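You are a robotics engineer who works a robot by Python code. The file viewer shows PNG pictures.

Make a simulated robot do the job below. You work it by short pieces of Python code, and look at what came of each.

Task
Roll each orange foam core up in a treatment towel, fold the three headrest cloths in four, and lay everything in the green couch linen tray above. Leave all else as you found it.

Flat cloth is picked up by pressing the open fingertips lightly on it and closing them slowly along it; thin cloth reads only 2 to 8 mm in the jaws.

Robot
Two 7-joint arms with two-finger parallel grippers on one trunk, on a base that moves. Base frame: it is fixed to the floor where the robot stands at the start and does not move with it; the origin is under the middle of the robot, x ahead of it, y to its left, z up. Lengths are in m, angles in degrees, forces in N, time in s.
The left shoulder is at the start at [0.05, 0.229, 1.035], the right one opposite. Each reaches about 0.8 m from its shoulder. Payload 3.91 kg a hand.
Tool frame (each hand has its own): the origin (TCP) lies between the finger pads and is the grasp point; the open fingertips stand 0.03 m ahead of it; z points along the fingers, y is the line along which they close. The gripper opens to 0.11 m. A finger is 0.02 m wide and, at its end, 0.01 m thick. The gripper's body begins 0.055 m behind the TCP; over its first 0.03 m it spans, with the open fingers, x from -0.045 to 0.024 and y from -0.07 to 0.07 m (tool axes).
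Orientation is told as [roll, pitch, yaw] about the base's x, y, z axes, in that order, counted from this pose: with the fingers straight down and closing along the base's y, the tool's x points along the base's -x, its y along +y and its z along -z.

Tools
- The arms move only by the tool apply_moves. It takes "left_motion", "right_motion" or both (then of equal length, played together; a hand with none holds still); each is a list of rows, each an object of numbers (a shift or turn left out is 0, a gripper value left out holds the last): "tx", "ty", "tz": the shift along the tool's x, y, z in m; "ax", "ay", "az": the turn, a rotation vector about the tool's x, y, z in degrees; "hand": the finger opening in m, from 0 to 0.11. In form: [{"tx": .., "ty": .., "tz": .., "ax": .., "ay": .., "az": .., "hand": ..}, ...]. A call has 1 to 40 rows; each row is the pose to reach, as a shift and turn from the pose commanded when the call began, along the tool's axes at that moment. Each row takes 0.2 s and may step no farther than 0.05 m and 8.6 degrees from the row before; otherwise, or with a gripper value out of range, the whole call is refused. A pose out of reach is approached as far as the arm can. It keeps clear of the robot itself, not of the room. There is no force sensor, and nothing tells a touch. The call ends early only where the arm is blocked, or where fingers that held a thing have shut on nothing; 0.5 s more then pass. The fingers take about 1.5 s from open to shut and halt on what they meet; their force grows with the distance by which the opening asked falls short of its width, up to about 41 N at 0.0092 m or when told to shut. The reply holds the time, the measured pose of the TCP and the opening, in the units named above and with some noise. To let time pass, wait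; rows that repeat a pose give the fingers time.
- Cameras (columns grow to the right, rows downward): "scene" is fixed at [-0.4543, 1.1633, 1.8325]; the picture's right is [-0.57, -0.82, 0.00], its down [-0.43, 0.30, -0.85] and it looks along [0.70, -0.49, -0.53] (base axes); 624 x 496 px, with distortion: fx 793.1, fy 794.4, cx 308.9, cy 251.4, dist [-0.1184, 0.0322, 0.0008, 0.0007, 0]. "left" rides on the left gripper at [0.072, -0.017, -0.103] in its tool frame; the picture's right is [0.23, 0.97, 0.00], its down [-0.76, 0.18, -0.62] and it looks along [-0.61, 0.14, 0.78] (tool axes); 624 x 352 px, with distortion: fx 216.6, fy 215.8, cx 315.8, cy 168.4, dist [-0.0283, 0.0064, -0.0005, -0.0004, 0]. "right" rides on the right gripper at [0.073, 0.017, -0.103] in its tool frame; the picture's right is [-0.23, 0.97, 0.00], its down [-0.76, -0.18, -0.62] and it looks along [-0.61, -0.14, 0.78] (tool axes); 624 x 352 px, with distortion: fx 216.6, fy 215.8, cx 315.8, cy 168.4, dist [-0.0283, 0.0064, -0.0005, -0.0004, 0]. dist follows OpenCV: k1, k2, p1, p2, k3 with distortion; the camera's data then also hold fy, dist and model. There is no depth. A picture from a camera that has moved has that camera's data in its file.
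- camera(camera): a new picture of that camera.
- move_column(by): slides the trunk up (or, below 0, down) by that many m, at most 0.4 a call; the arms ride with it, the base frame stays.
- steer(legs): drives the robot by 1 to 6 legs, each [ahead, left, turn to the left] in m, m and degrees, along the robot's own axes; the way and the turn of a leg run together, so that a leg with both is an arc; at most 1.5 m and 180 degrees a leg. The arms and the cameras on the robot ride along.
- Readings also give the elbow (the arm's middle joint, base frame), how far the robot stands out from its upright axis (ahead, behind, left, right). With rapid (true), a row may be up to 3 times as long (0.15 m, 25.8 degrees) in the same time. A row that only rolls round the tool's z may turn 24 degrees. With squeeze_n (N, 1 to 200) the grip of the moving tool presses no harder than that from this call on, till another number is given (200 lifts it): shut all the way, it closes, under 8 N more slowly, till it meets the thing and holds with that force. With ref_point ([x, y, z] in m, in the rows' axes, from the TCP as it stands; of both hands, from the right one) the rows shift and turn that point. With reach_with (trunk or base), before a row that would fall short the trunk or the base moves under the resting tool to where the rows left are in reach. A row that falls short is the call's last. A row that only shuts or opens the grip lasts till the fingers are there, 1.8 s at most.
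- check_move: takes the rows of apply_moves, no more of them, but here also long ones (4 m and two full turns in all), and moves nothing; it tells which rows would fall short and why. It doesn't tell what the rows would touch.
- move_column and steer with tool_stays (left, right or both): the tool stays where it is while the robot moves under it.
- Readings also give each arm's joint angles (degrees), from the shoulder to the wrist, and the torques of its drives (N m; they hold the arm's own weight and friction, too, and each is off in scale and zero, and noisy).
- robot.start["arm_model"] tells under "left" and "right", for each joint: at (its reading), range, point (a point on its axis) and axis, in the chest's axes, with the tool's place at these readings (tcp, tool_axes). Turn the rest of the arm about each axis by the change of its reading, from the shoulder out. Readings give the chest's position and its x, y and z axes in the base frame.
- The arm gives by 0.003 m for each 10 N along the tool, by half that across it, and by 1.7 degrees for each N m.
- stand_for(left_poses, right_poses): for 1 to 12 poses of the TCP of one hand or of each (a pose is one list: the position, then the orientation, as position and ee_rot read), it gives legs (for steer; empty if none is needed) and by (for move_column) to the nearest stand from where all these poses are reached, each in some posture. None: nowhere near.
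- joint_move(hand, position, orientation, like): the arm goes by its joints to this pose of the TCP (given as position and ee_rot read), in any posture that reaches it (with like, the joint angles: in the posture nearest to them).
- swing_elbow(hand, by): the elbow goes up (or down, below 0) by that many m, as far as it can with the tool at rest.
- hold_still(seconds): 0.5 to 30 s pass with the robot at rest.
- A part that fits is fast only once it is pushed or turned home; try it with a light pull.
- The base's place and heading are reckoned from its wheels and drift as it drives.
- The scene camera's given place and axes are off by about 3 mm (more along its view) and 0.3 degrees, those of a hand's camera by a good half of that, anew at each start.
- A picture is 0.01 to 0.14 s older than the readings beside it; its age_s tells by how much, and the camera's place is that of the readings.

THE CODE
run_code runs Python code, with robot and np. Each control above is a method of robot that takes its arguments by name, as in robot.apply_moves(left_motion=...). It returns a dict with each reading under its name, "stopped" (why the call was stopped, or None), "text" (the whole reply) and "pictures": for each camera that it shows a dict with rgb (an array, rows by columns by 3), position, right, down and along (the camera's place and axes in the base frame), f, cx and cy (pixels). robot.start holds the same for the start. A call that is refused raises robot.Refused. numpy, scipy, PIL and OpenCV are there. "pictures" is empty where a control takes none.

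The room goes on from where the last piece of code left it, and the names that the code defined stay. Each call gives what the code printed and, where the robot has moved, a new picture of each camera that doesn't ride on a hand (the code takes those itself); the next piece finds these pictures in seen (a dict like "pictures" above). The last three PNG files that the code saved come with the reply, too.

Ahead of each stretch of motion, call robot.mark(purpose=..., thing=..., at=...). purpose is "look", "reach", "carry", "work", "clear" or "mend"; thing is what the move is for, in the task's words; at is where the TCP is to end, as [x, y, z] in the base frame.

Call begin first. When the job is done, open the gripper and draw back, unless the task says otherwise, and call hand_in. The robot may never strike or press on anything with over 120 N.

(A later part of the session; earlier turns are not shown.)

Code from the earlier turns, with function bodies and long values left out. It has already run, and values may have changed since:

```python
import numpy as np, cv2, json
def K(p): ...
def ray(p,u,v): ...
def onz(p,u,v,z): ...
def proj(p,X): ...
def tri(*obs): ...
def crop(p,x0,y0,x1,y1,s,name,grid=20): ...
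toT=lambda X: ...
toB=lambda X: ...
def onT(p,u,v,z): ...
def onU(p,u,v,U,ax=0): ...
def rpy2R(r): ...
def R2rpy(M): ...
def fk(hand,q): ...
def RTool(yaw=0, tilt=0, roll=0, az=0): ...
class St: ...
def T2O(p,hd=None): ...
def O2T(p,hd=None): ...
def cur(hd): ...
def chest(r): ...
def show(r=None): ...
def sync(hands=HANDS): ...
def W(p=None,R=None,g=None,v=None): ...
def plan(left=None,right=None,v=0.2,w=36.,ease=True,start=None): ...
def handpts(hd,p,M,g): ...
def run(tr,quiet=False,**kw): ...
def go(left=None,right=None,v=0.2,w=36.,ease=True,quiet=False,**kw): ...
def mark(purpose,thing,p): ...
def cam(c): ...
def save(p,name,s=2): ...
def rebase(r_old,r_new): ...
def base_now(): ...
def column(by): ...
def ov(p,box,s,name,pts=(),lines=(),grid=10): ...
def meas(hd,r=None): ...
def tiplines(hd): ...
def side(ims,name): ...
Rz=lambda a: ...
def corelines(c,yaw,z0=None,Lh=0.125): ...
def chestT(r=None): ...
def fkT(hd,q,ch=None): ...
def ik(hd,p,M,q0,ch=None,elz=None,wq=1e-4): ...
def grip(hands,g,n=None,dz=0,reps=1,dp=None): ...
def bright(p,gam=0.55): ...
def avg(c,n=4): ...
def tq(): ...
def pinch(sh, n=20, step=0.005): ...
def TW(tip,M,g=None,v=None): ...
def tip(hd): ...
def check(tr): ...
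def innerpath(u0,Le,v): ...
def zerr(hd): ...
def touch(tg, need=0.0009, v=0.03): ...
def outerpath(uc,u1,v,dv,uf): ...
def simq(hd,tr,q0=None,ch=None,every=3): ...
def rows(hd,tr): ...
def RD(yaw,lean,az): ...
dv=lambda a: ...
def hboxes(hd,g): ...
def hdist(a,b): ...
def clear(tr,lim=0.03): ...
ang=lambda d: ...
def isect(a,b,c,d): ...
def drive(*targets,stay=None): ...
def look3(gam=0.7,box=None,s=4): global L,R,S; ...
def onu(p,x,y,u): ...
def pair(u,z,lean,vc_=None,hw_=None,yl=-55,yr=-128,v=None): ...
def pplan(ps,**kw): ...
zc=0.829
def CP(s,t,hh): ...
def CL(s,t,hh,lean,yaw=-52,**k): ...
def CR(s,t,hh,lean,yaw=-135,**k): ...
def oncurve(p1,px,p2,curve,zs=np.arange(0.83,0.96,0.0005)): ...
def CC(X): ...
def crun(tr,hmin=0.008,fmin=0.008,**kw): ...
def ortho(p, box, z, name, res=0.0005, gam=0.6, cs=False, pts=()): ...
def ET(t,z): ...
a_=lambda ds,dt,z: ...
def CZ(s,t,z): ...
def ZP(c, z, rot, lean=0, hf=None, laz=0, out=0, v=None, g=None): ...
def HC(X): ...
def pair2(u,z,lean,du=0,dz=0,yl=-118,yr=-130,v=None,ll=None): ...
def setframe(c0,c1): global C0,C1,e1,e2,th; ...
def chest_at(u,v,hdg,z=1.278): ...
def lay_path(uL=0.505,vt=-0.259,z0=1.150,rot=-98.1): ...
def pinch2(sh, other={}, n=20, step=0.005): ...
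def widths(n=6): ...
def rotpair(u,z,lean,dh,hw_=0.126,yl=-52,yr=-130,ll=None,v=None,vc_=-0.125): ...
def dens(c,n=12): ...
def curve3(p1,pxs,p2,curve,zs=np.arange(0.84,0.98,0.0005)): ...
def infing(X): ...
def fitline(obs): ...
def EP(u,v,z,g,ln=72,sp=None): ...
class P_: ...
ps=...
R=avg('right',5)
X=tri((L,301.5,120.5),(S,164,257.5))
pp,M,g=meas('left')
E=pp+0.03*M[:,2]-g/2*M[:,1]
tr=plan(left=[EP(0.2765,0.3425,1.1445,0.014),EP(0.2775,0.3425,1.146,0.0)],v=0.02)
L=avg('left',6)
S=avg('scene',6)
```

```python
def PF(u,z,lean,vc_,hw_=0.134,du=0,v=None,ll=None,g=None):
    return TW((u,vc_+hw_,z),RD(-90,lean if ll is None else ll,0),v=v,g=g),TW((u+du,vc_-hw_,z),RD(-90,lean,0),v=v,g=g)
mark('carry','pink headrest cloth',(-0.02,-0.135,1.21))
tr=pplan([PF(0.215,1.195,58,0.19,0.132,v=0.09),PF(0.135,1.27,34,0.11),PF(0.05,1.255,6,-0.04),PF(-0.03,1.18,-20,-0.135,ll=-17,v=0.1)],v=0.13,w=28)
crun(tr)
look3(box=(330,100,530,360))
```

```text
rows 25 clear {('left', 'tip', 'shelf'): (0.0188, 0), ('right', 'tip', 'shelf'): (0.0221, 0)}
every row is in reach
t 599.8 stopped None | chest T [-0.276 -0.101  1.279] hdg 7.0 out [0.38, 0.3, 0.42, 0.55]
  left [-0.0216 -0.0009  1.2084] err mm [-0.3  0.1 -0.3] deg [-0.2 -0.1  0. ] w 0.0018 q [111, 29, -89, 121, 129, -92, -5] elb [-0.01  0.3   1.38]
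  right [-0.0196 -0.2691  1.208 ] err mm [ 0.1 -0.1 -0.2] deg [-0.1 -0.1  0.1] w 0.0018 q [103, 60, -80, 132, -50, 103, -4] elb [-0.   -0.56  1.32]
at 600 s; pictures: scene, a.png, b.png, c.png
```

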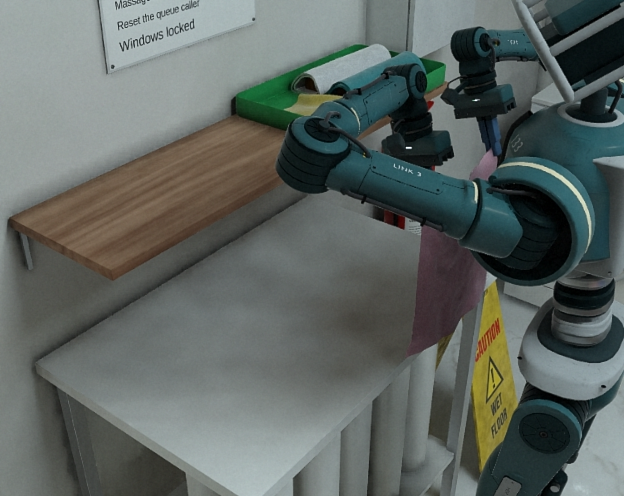

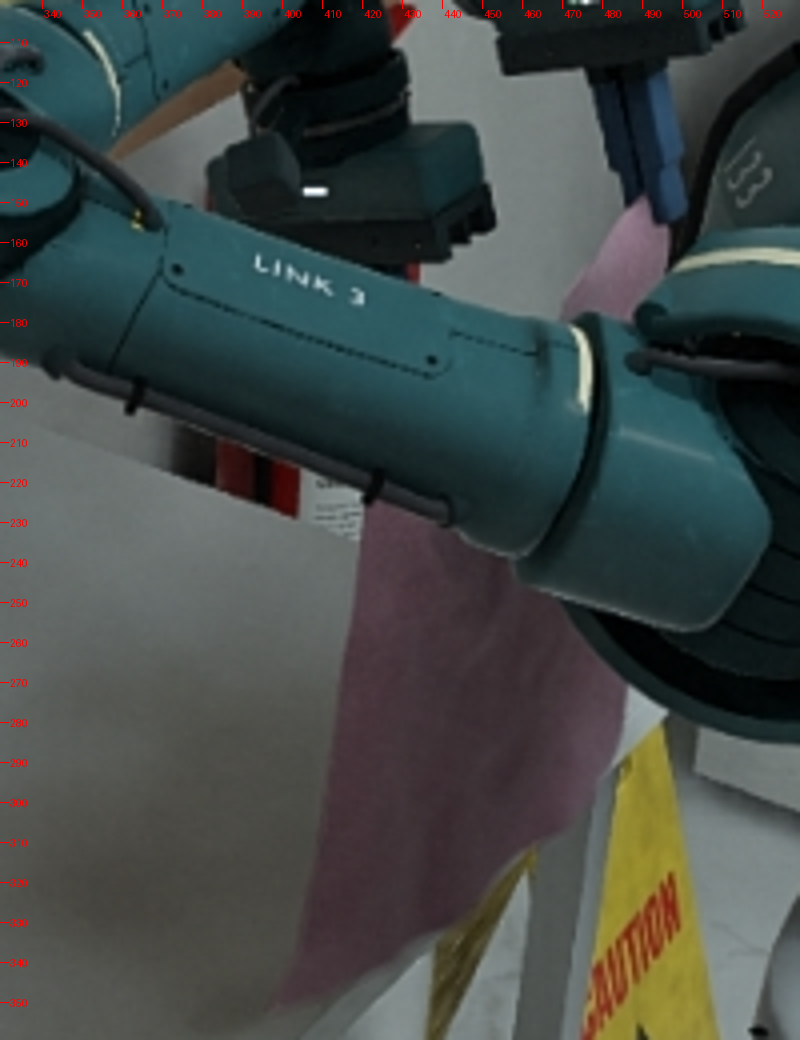

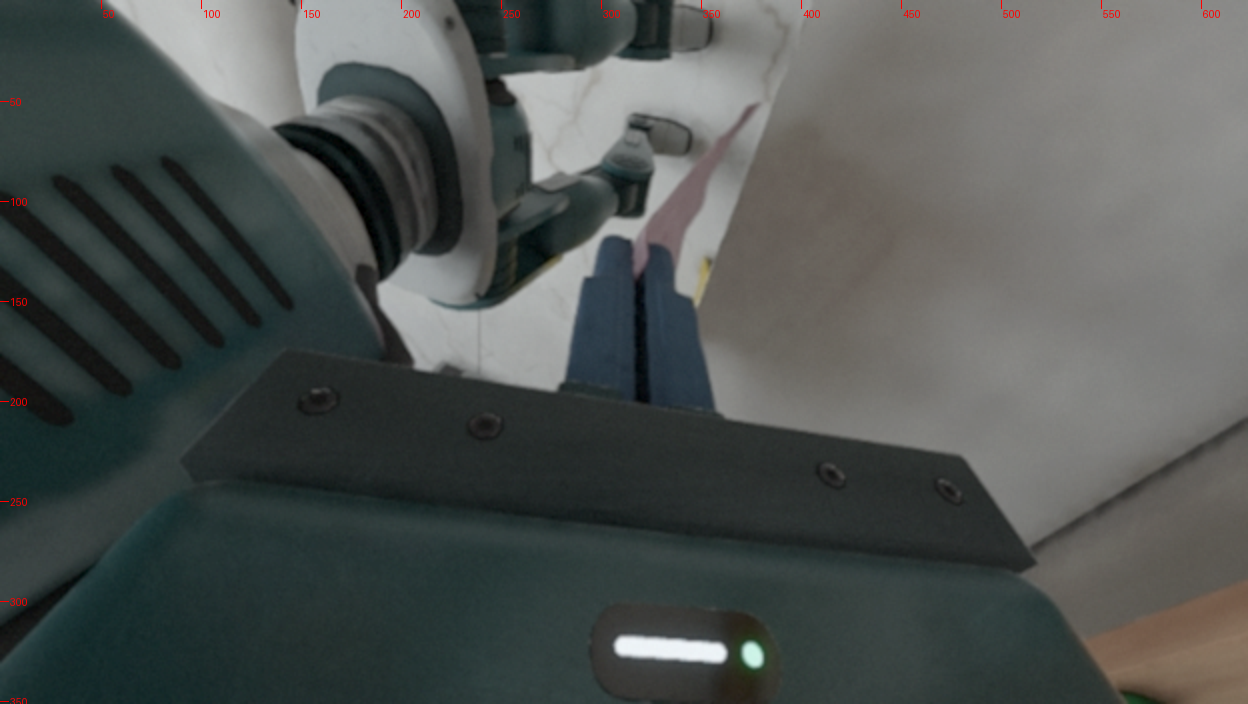

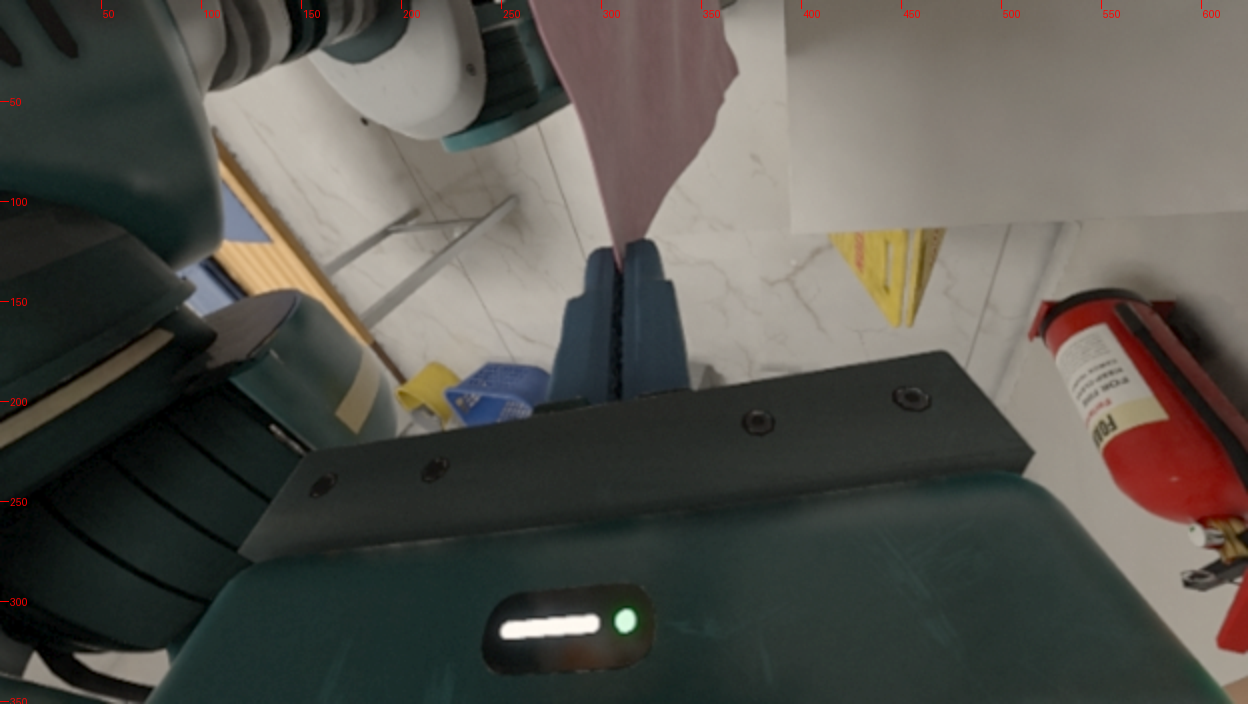

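```python
S=avg('scene',3); L=avg('left',3); R=avg('right',3)
ov(S,(380,230,520,370),7,'a.png',grid=10); ov(bright(L,0.7),(290,30,410,150),7,'b.png',grid=10)
print(tri((S,398,352),(L,379,51)), tri((S,405,356),(L,379,51)))
print(onu(R,368,36,-0.035))
```

```text
(array([-0.0089,  0.0256,  0.8732]), [0.0014, 0.0014]) (array([-0.0146,  0.021 ,  0.8634]), [0.0053, 0.0053])
[-0.035  -0.2601  0.913 ]
at 603 s; pictures: a.png, b.png
```

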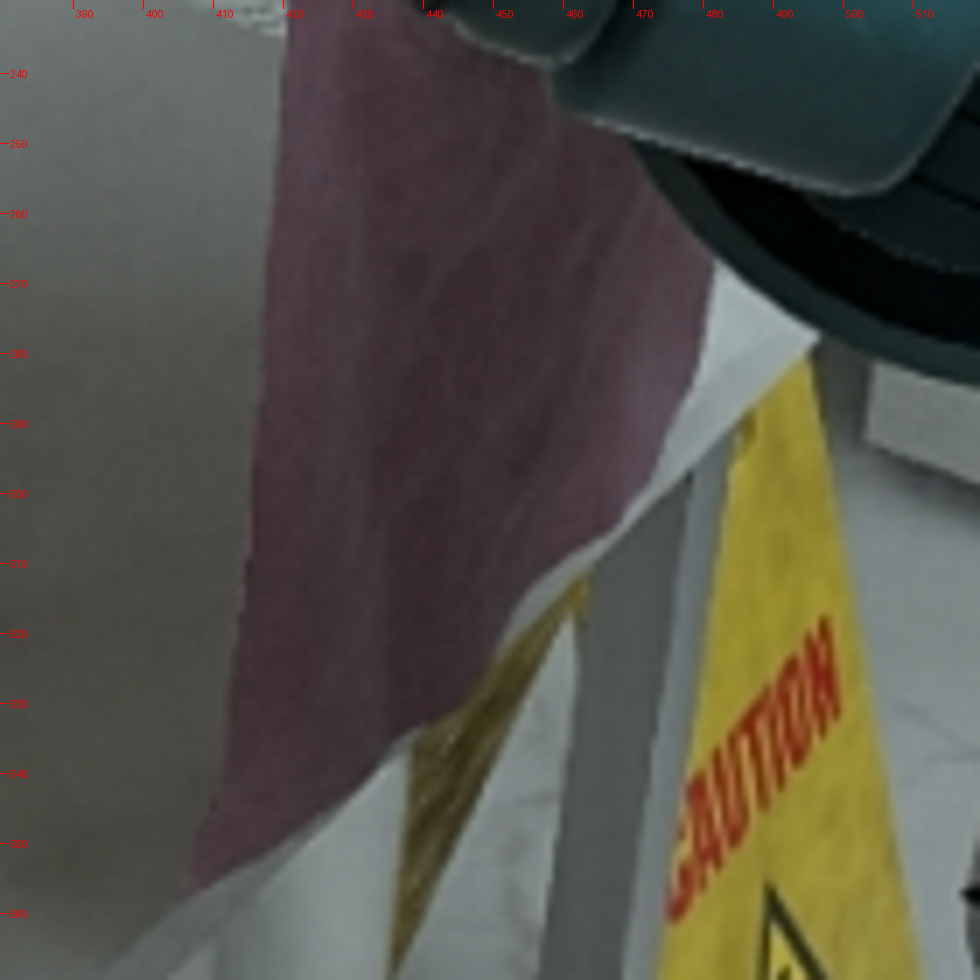

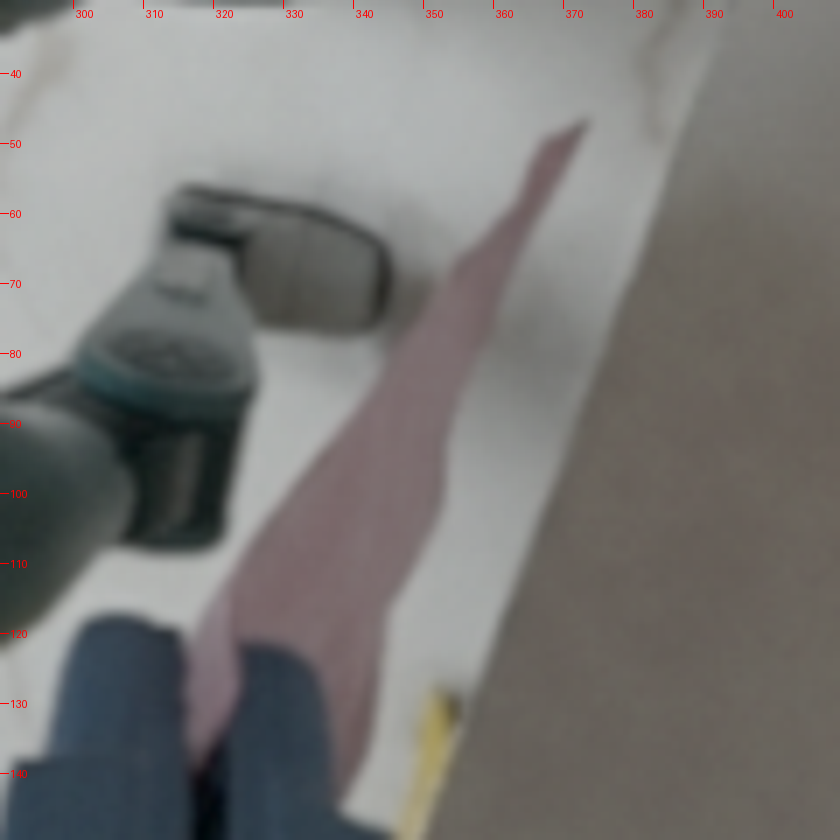

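```python
mark('work','pink headrest cloth, spread on the table',(0.275,-0.135,0.956))
tr=pplan([PF(-0.042,1.085,-23,-0.135,ll=-20,v=0.1),PF(0.0,1.012,-13,-0.135),PF(0.11,0.96,4,-0.135),PF(0.287,0.93,29,-0.135,du=-0.008)],v=0.13,w=25)
crun(tr)
look3()
ortho(S,(-0.05,0.36,-0.38,0.10),0.831,'a.png',res=0.0005)
```

```text
rows 20 clear {}
every row is in reach
t 607.0 stopped None | chest T [-0.276 -0.101  1.279] hdg 7.0 out [0.58, 0.3, 0.36, 0.52]
  left [ 0.2732 -0.0006  0.9559] err mm [ 0.7  0.4 -0.3] deg [0.2 0.2 0. ] w 0.0018 q [87, 14, -115, 83, 58, -54, -11] elb [0.04 0.23 1.25]
  right [ 0.2645 -0.2695  0.9561] err mm [ 0.  -0.5 -0.1] deg [ 0.  -0.   0.2] w 0.0018 q [75, 48, -100, 100, -134, 61, -16] elb [ 0.04 -0.51  1.22]
at 607 s; pictures: scene, b.png, c.png, a.png
```

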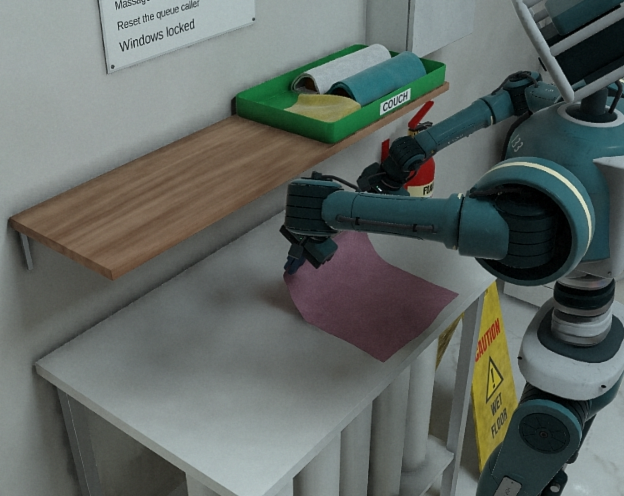

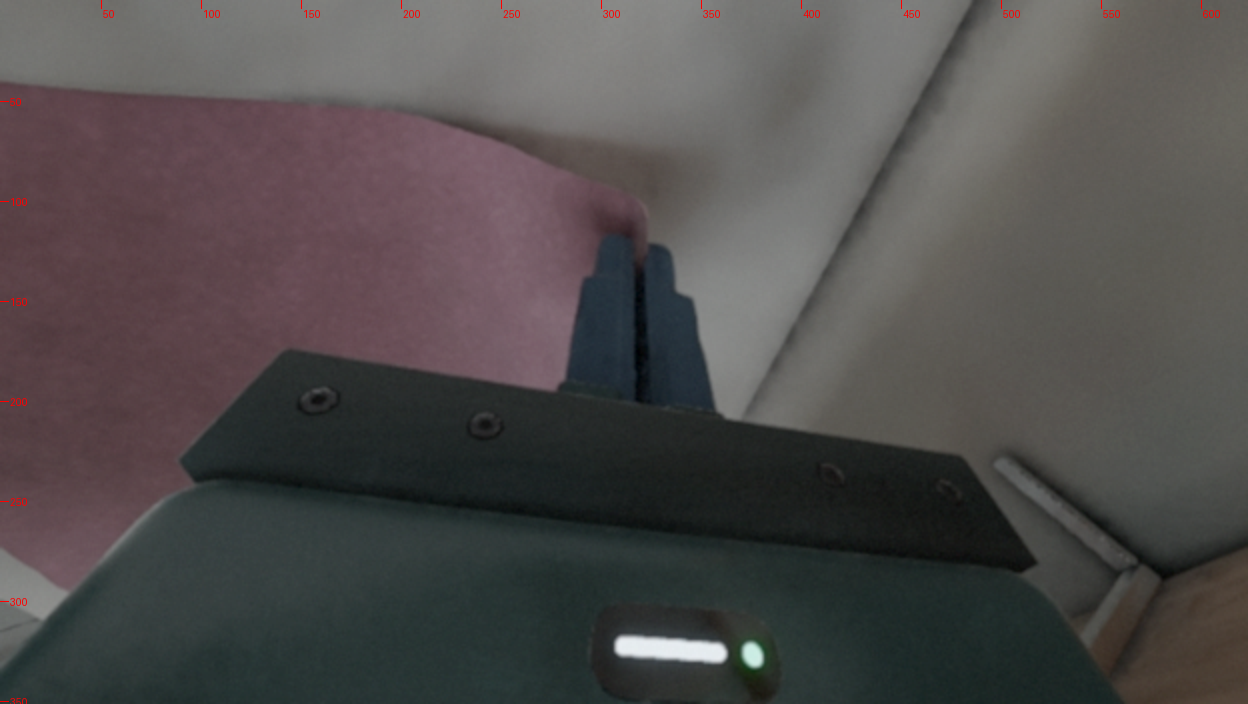

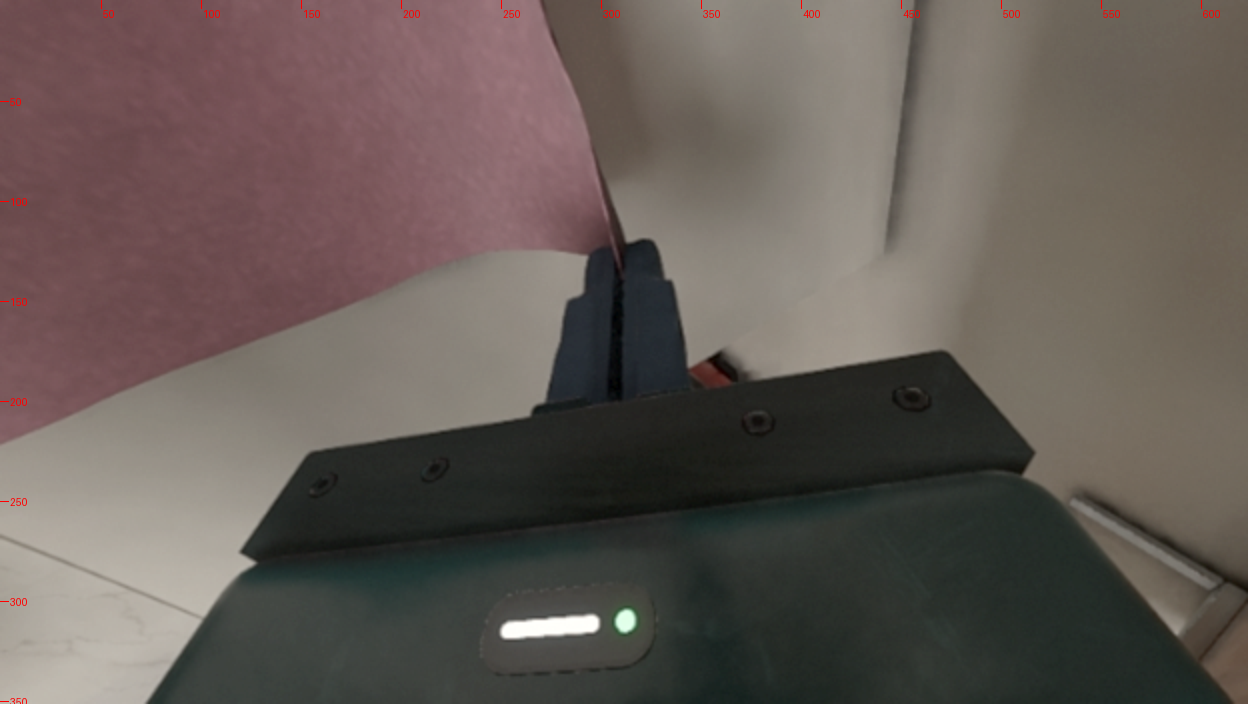

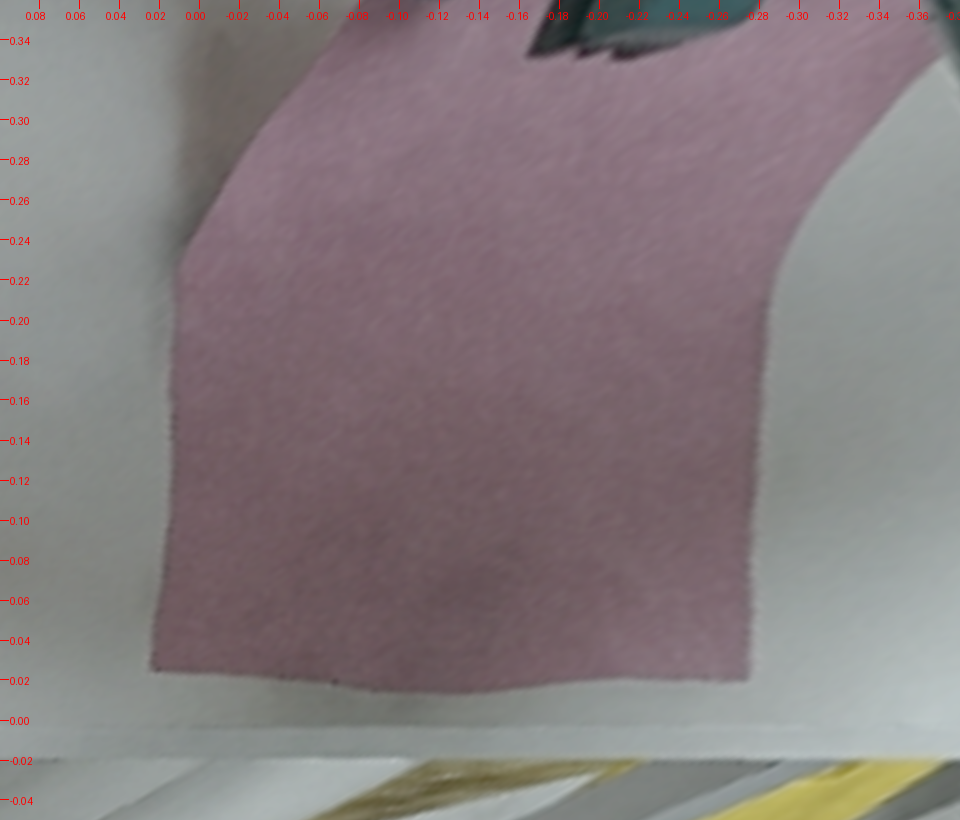

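```python
def PG(ul,ur,h,lean,vl=0.003,vr=-0.267,v=None,g=None):
    return TW((ul,vl,zc+h),RD(-90,lean,0),v=v,g=g),TW((ur,vr,zc+h),RD(-90,lean,0),v=v,g=g)
mark('work','pink headrest cloth, first fold',(0.045,-0.132,0.865))
ps=[PG(0.225,0.217,0.124,18,0.0,-0.269),PG(0.15,0.141,0.112,12,0.001,-0.268),PG(0.099,0.089,0.068,14),PG(0.071,0.061,0.028,17,v=0.07),PG(0.064,0.053,0.012,18,v=0.05)]
tr=pplan(ps,v=0.1,w=25); crun(tr,fmin=0.002)
look3()
ortho(S,(-0.02,0.30,-0.36,0.08),0.831,'a.png',res=0.0005)
```

```text
rows 17 clear {('left', 'tip', 'table'): (0.0089, 16), ('right', 'tip', 'table'): (0.0089, 16)}
every row is in reach
t 611.0 stopped None | chest T [-0.276 -0.101  1.278] hdg 7.0 out [0.4, 0.3, 0.39, 0.54]
  left [0.0551 0.0034 0.8687] err mm [ 0.3  0.4 -0.8] deg [ 0.   0.1 -0. ] w 0.0018 q [77, 21, -124, 114, 40, -66, 17] elb [0.02 0.26 1.2 ]
  right [ 0.0433 -0.2667  0.8688] err mm [-0.4  0.3 -0.7] deg [0.1 0.  0.1] w 0.0018 q [59, 54, -110, 127, -154, 70, 8] elb [-0.01 -0.54  1.17]
at 611 s; pictures: scene, b.png, c.png, a.png
```

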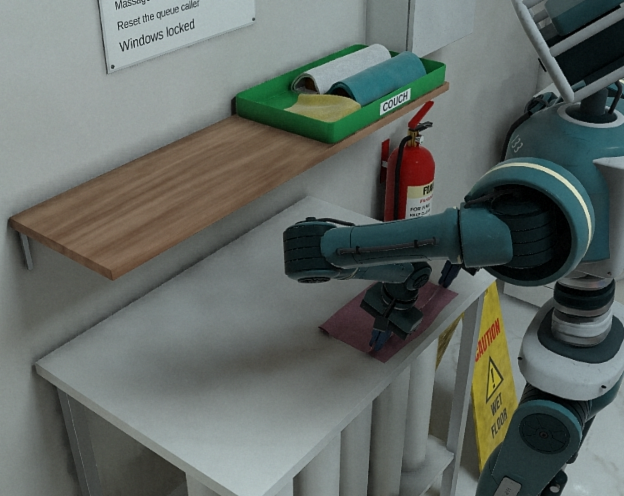

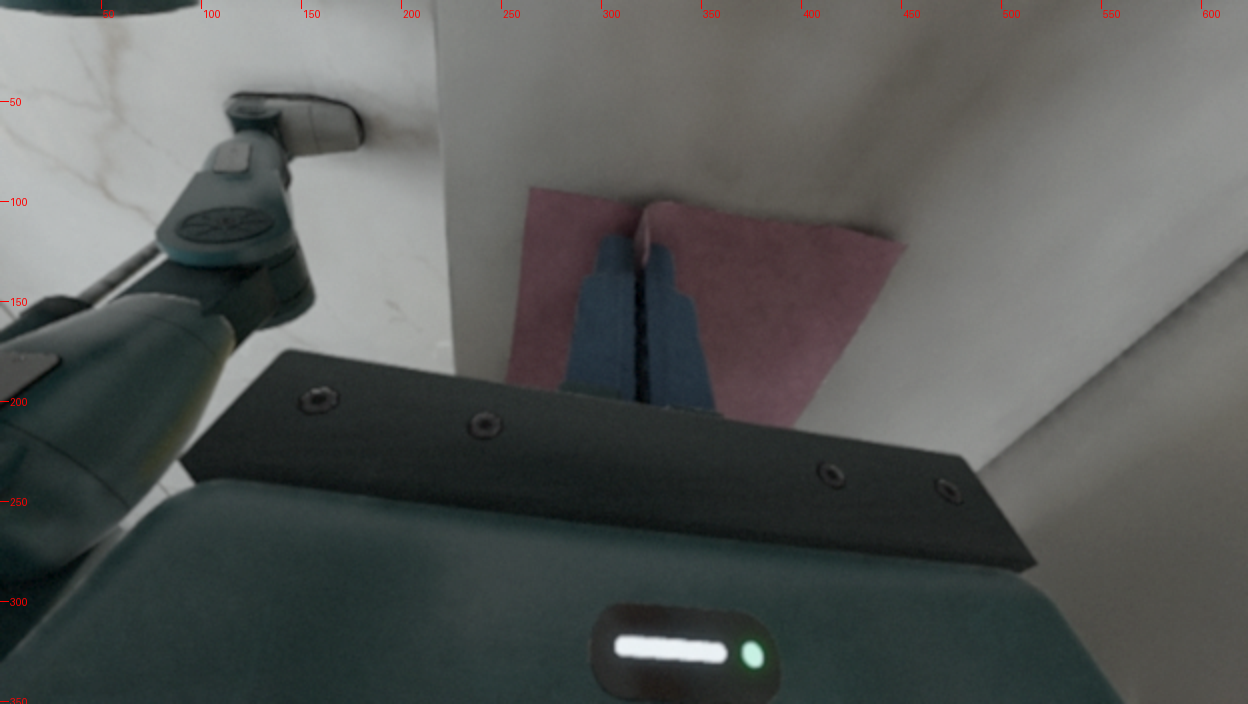

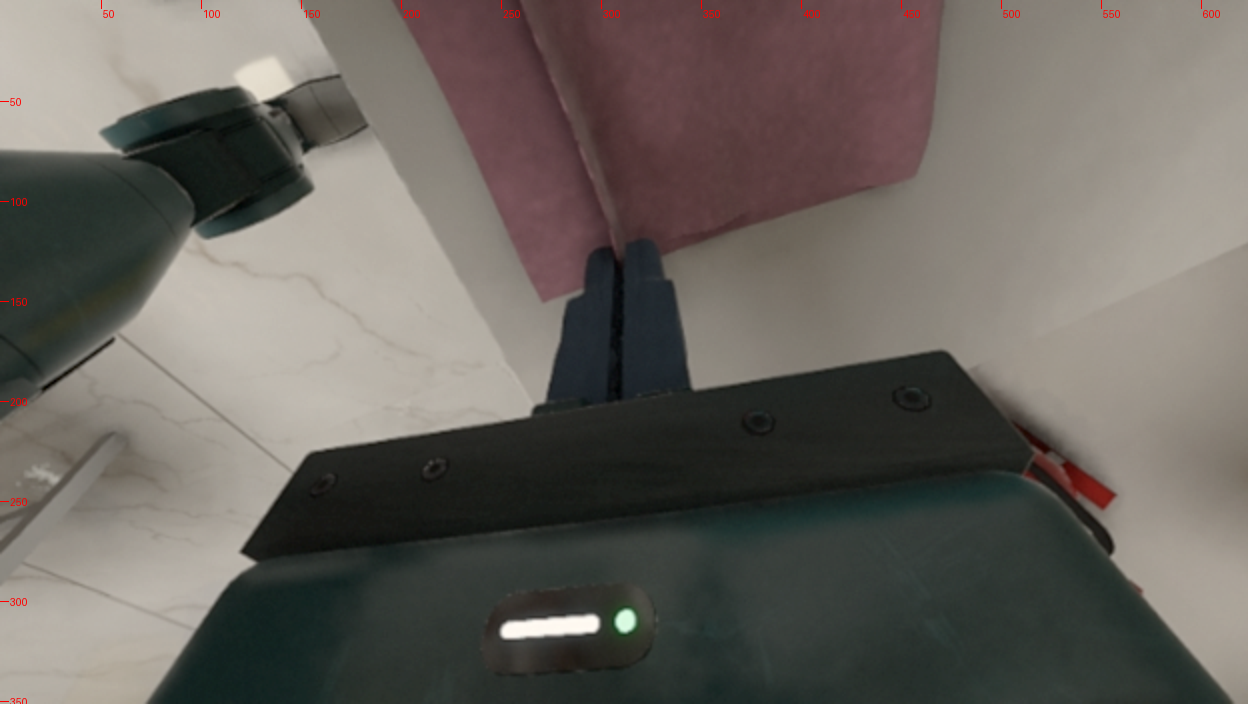

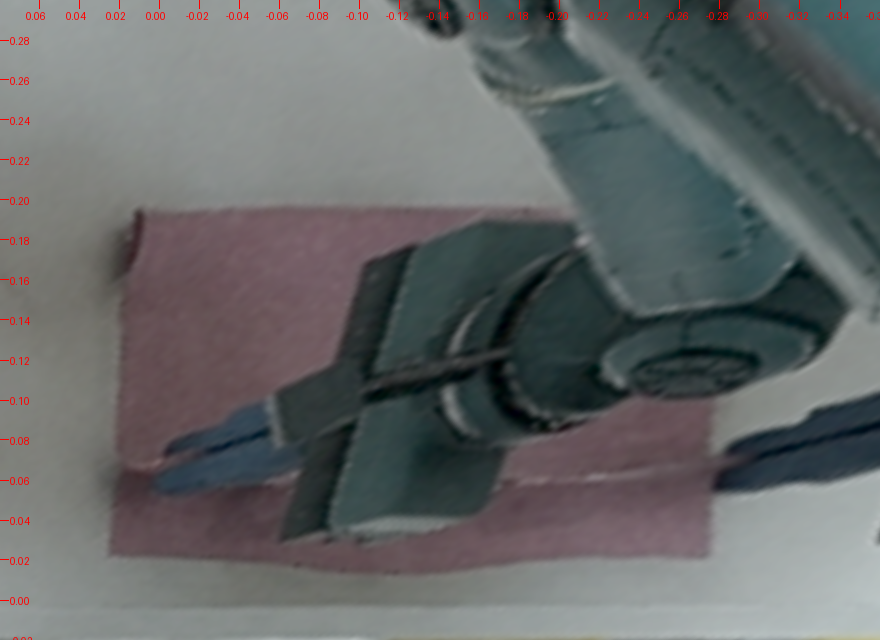

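```python
tr=pplan([PG(0.054,0.043,0.004,18,v=0.04)]); crun(tr,fmin=0.002,quiet=True)
mark('clear','pink headrest cloth',(0.08,-0.13,0.92))
ps=[PG(0.052,0.041,0.005,18,g=0.016),PG(0.041,0.031,0.036,17,g=0.018,v=0.06),
    (TW((0.045,-0.03,0.925),RD(-45,6,0),g=0.04),TW((0.115,-0.235,0.925),RD(-135,6,0),g=0.04))]
tr=pplan(ps,v=0.12,w=38); crun(tr,fmin=0.002)
look3()
ortho(S,(-0.02,0.30,-0.36,0.08),0.831,'a.png',res=0.0005)
ortho(R,(0.0,0.22,-0.32,0.06),0.832,'c.png',res=0.0003)
ortho(L,(0.0,0.22,-0.32,0.06),0.832,'b.png',res=0.0003)
```

```text
rows 2 clear {('left', 'tip', 'table'): (0.0009, 1), ('left', 'fing', 'table'): (0.0276, 1), ('right', 'tip', 'table'): (0.0009, 1), ('right', 'fing', 'table'): (0.0276, 1)}
every row is in reach
rows 11 clear {('left', 'tip', 'table'): (0.0, 0), ('left', 'fing', 'table'): (0.0267, 0), ('right', 'tip', 'table'): (0.0, 0), ('right', 'fing', 'table'): (0.0267, 0)}
every row is in reach
t 615.3 stopped None | chest T [-0.276 -0.101  1.279] hdg 7.0 out [0.46, 0.3, 0.38, 0.51]
  left [ 0.0412 -0.0305  0.954 ] err mm [-0.6 -0.5 -0.8] deg [ 0.1 -0.1 -0.1] w 0.0385 q [78, 22, -106, 118, 64, -79, 49] elb [0.02 0.26 1.21]
  right [ 0.1112 -0.2353  0.9538] err mm [-0.7 -0.3 -1. ] deg [ 0.1  0.2 -0. ] w 0.0385 q [67, 50, -90, 119, -118, 80, 33] elb [ 0.02 -0.52  1.19]
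at 615 s; pictures: scene, a.png, c.png, b.png
```

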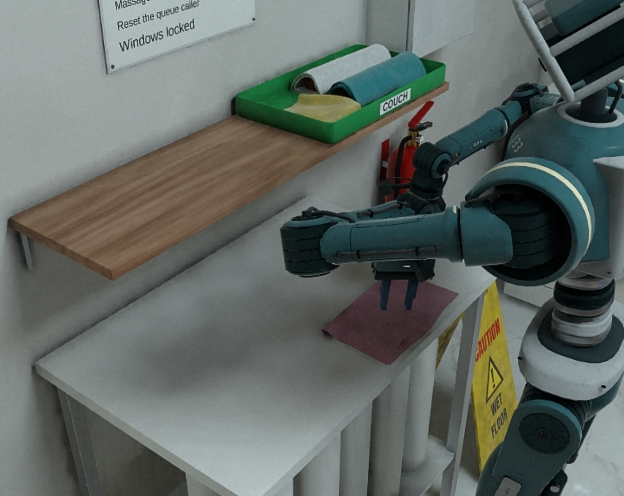

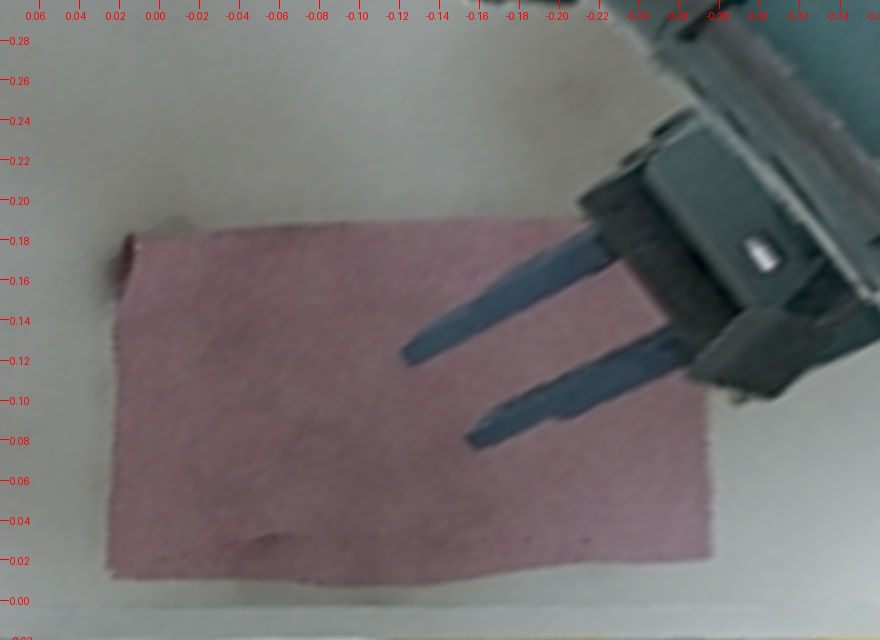

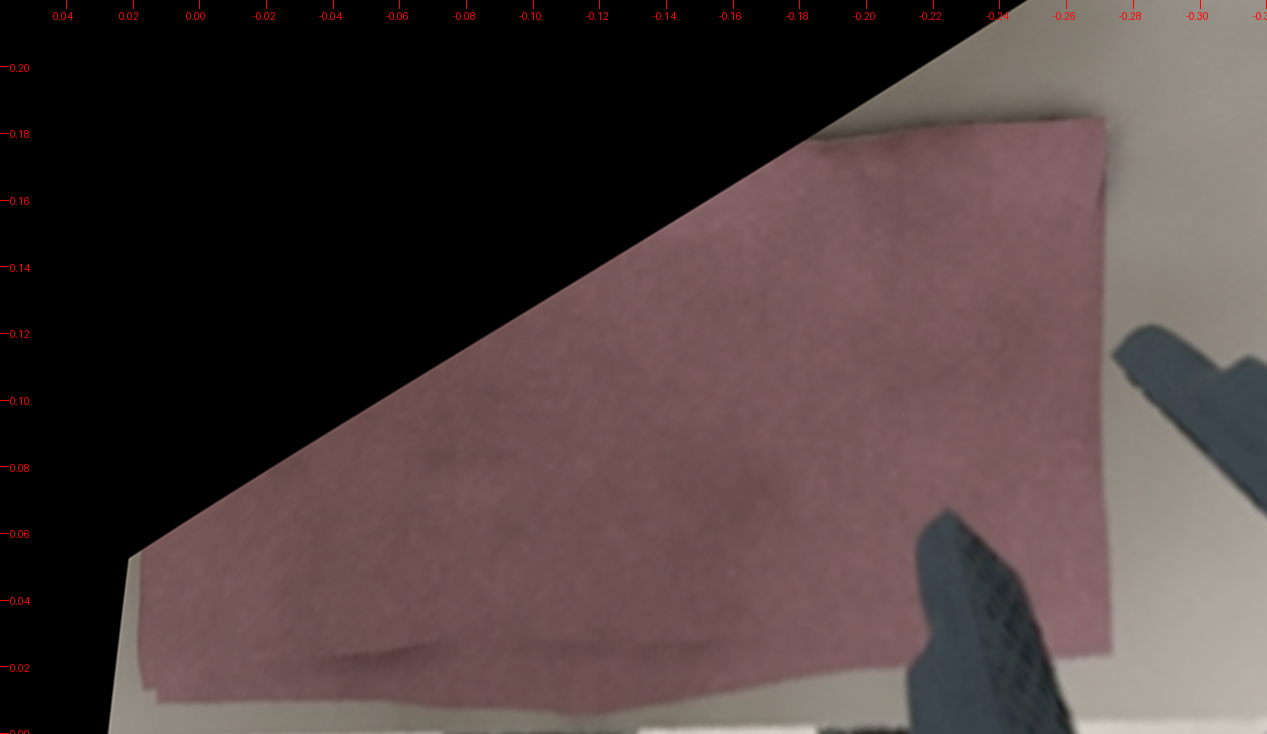

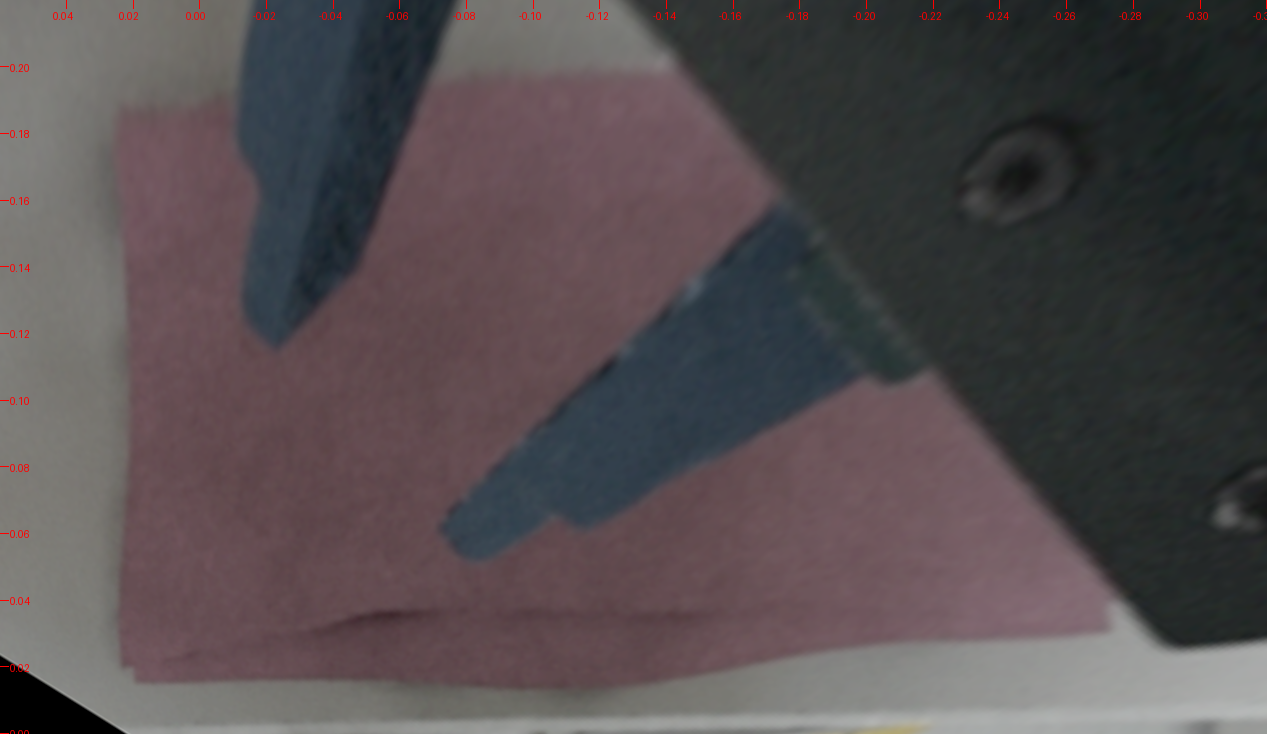

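```python
th=2.0
mark('reach','pink headrest cloth, midline for the second fold',(0.09,-0.127,0.855))
tr=pplan([(TW((0.024,-0.10,0.895),RD(-12,1,0),g=0.047),TW((0.158,-0.16,0.895),RD(-166,1,0),g=0.047)),
          (TW((0.022,-0.1265,0.858),RD(th,0,0),g=0.05),TW((0.159,-0.127,0.858),RD(th-180,0.5,th-90),g=0.052))],v=0.12,w=38)
crun(tr,fmin=0.002)
L=avg('left',8); R=avg('right',8); S=avg('scene',4)
ortho(L,(-0.01,0.09,-0.30,0.05),0.831,'a.png',res=0.00026,cs=True,pts=[tip('left')])
ortho(R,(0.11,0.21,-0.30,0.05),0.835,'b.png',res=0.00026,pts=[tip('right')])
```

```text
rows 8 clear {('left', 'tip', 'table'): (0.029, 7), ('right', 'tip', 'table'): (0.0287, 7), 'hands': (0.0264, 3)}
every row is in reach
t 617.9 stopped None | chest T [-0.276 -0.101  1.279] hdg 7.0 out [0.54, 0.3, 0.3, 0.4]
  left [ 0.022  -0.1268  0.8882] err mm [-0.  -0.3  0.2] deg [ 0.1 -0.1 -0.1] w 0.0486 q [62, 4, -102, 98, 60, -82, 94] elb [0.02 0.17 1.13]
  right [ 0.1592 -0.1271  0.8879] err mm [ 0.2 -0.4 -0.1] deg [ 0.1 -0.2  0.1] w 0.0515 q [60, 24, -87, 88, -117, 80, 70] elb [ 0.07 -0.4   1.14]
at 618 s; pictures: scene, a.png, b.png
```

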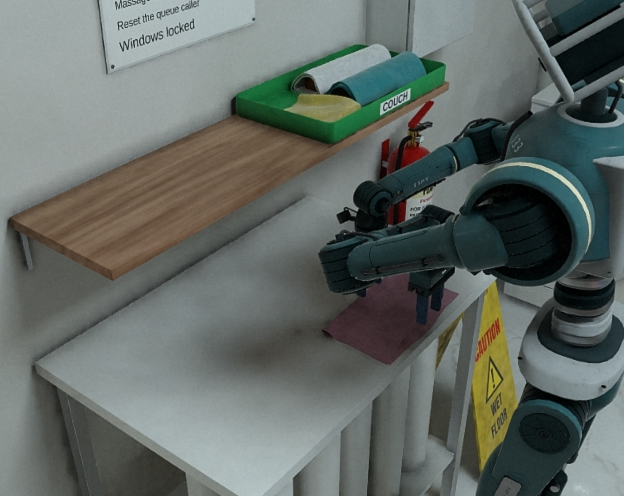

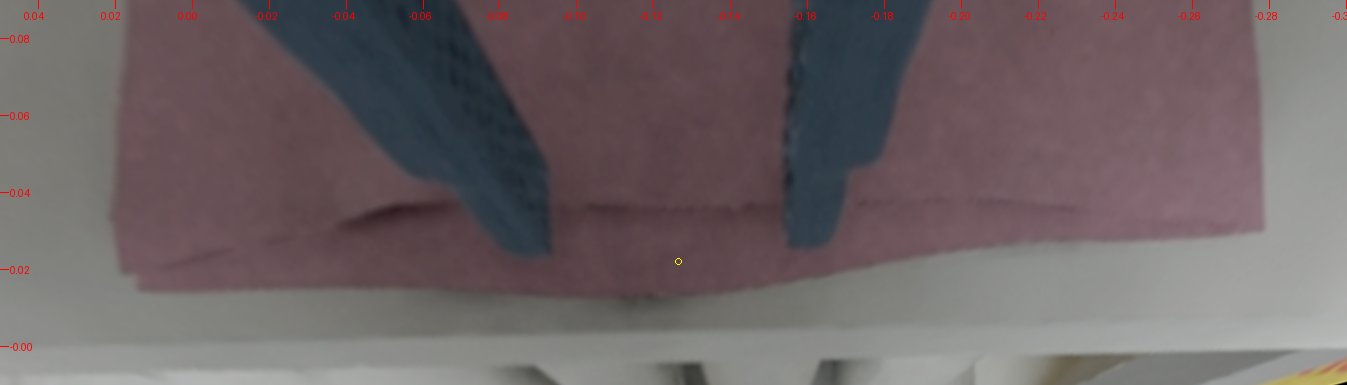

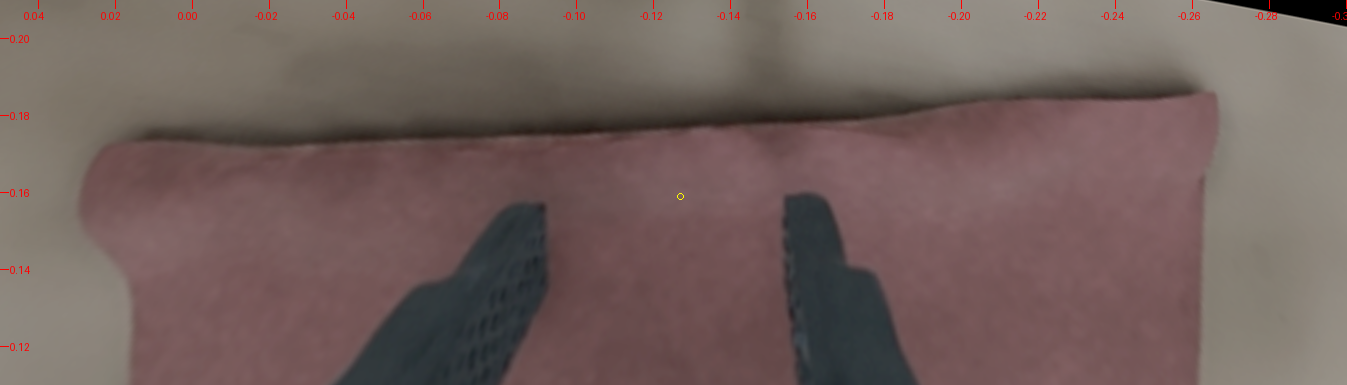

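```python
pL=np.array([0.0232,-0.132]); pR=np.array([0.1605,-0.124])
ML=RD(3,0,0); MR=RD(2.5-180,0.5,2.5-90)
tr=pplan([(TW((*pL,0.838),ML,g=0.05,v=0.06),TW((*pR,0.838),MR,g=0.052,v=0.06)),(TW((*pL,0.822),ML,v=0.03),TW((*pR,0.8205),MR,v=0.03))])
crun(tr,fmin=0.002); print(zerr('left'),zerr('right'))
if min(zerr('left'),zerr('right'))>0.002:
    e2v=np.array(dv(2.5-90))
    pinch({'left':e2v*0.006,'right':e2v*0.0135},step=0.005)
L=avg('left',4); R=avg('right',4); S=avg('scene',4)
ov(bright(L,0.6),(200,60,440,210),5,'a.png',grid=20); ov(bright(R,0.6),(190,60,430,210),5,'b.png',grid=20); ov(S,(300,250,470,380),6,'c.png',grid=20)
```

```text
rows 6 clear {('left', 'tip', 'table'): (-0.007, 5), ('left', 'fing', 'table'): (0.023, 5), ('right', 'tip', 'table'): (-0.0088, 5), ('right', 'fing', 'table'): (0.0211, 5), 'hands': (0.0469, 2)}
every row is in reach
t 619.3 stopped None | chest T [-0.277 -0.101  1.279] hdg 7.0 out [0.54, 0.3, 0.3, 0.39]
  left [ 0.0228 -0.1323  0.8558] err mm [-0.4 -0.3  3.8] deg [ 0.1 -0.3 -0.3] w 0.0482 q [59, 3, -104, 93, 57, -79, 93] elb [0.01 0.16 1.12]
  right [ 0.1609 -0.1231  0.8551] err mm [0.4 0.6 4.6] deg [ 0.3 -0.3  0.2] w 0.0515 q [58, 22, -88, 82, -119, 76, 68] elb [ 0.06 -0.39  1.12]
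0.0037999999999999146 0.004601142308074957
t 622.3 stopped None | chest T [-0.277 -0.101  1.279] hdg 7.0 out [0.54, 0.3, 0.3, 0.4]
  left [ 0.0238 -0.1376  0.8556] err mm [0.4 0.4 3.6] deg [ 0.2  0.  -0.2] w 0.0022 q [59, 2, -103, 92, 58, -79, 93] elb [0.01 0.15 1.11]
  right [ 0.1611 -0.1354  0.8549] err mm [0.1 1.8 4.4] deg [ 0.6 -0.3 -0.1] w 0.0029 q [58, 24, -88, 84, -119, 76, 67] elb [ 0.06 -0.4   1.12]
at 622 s; pictures: scene, a.png, b.png, c.png
```

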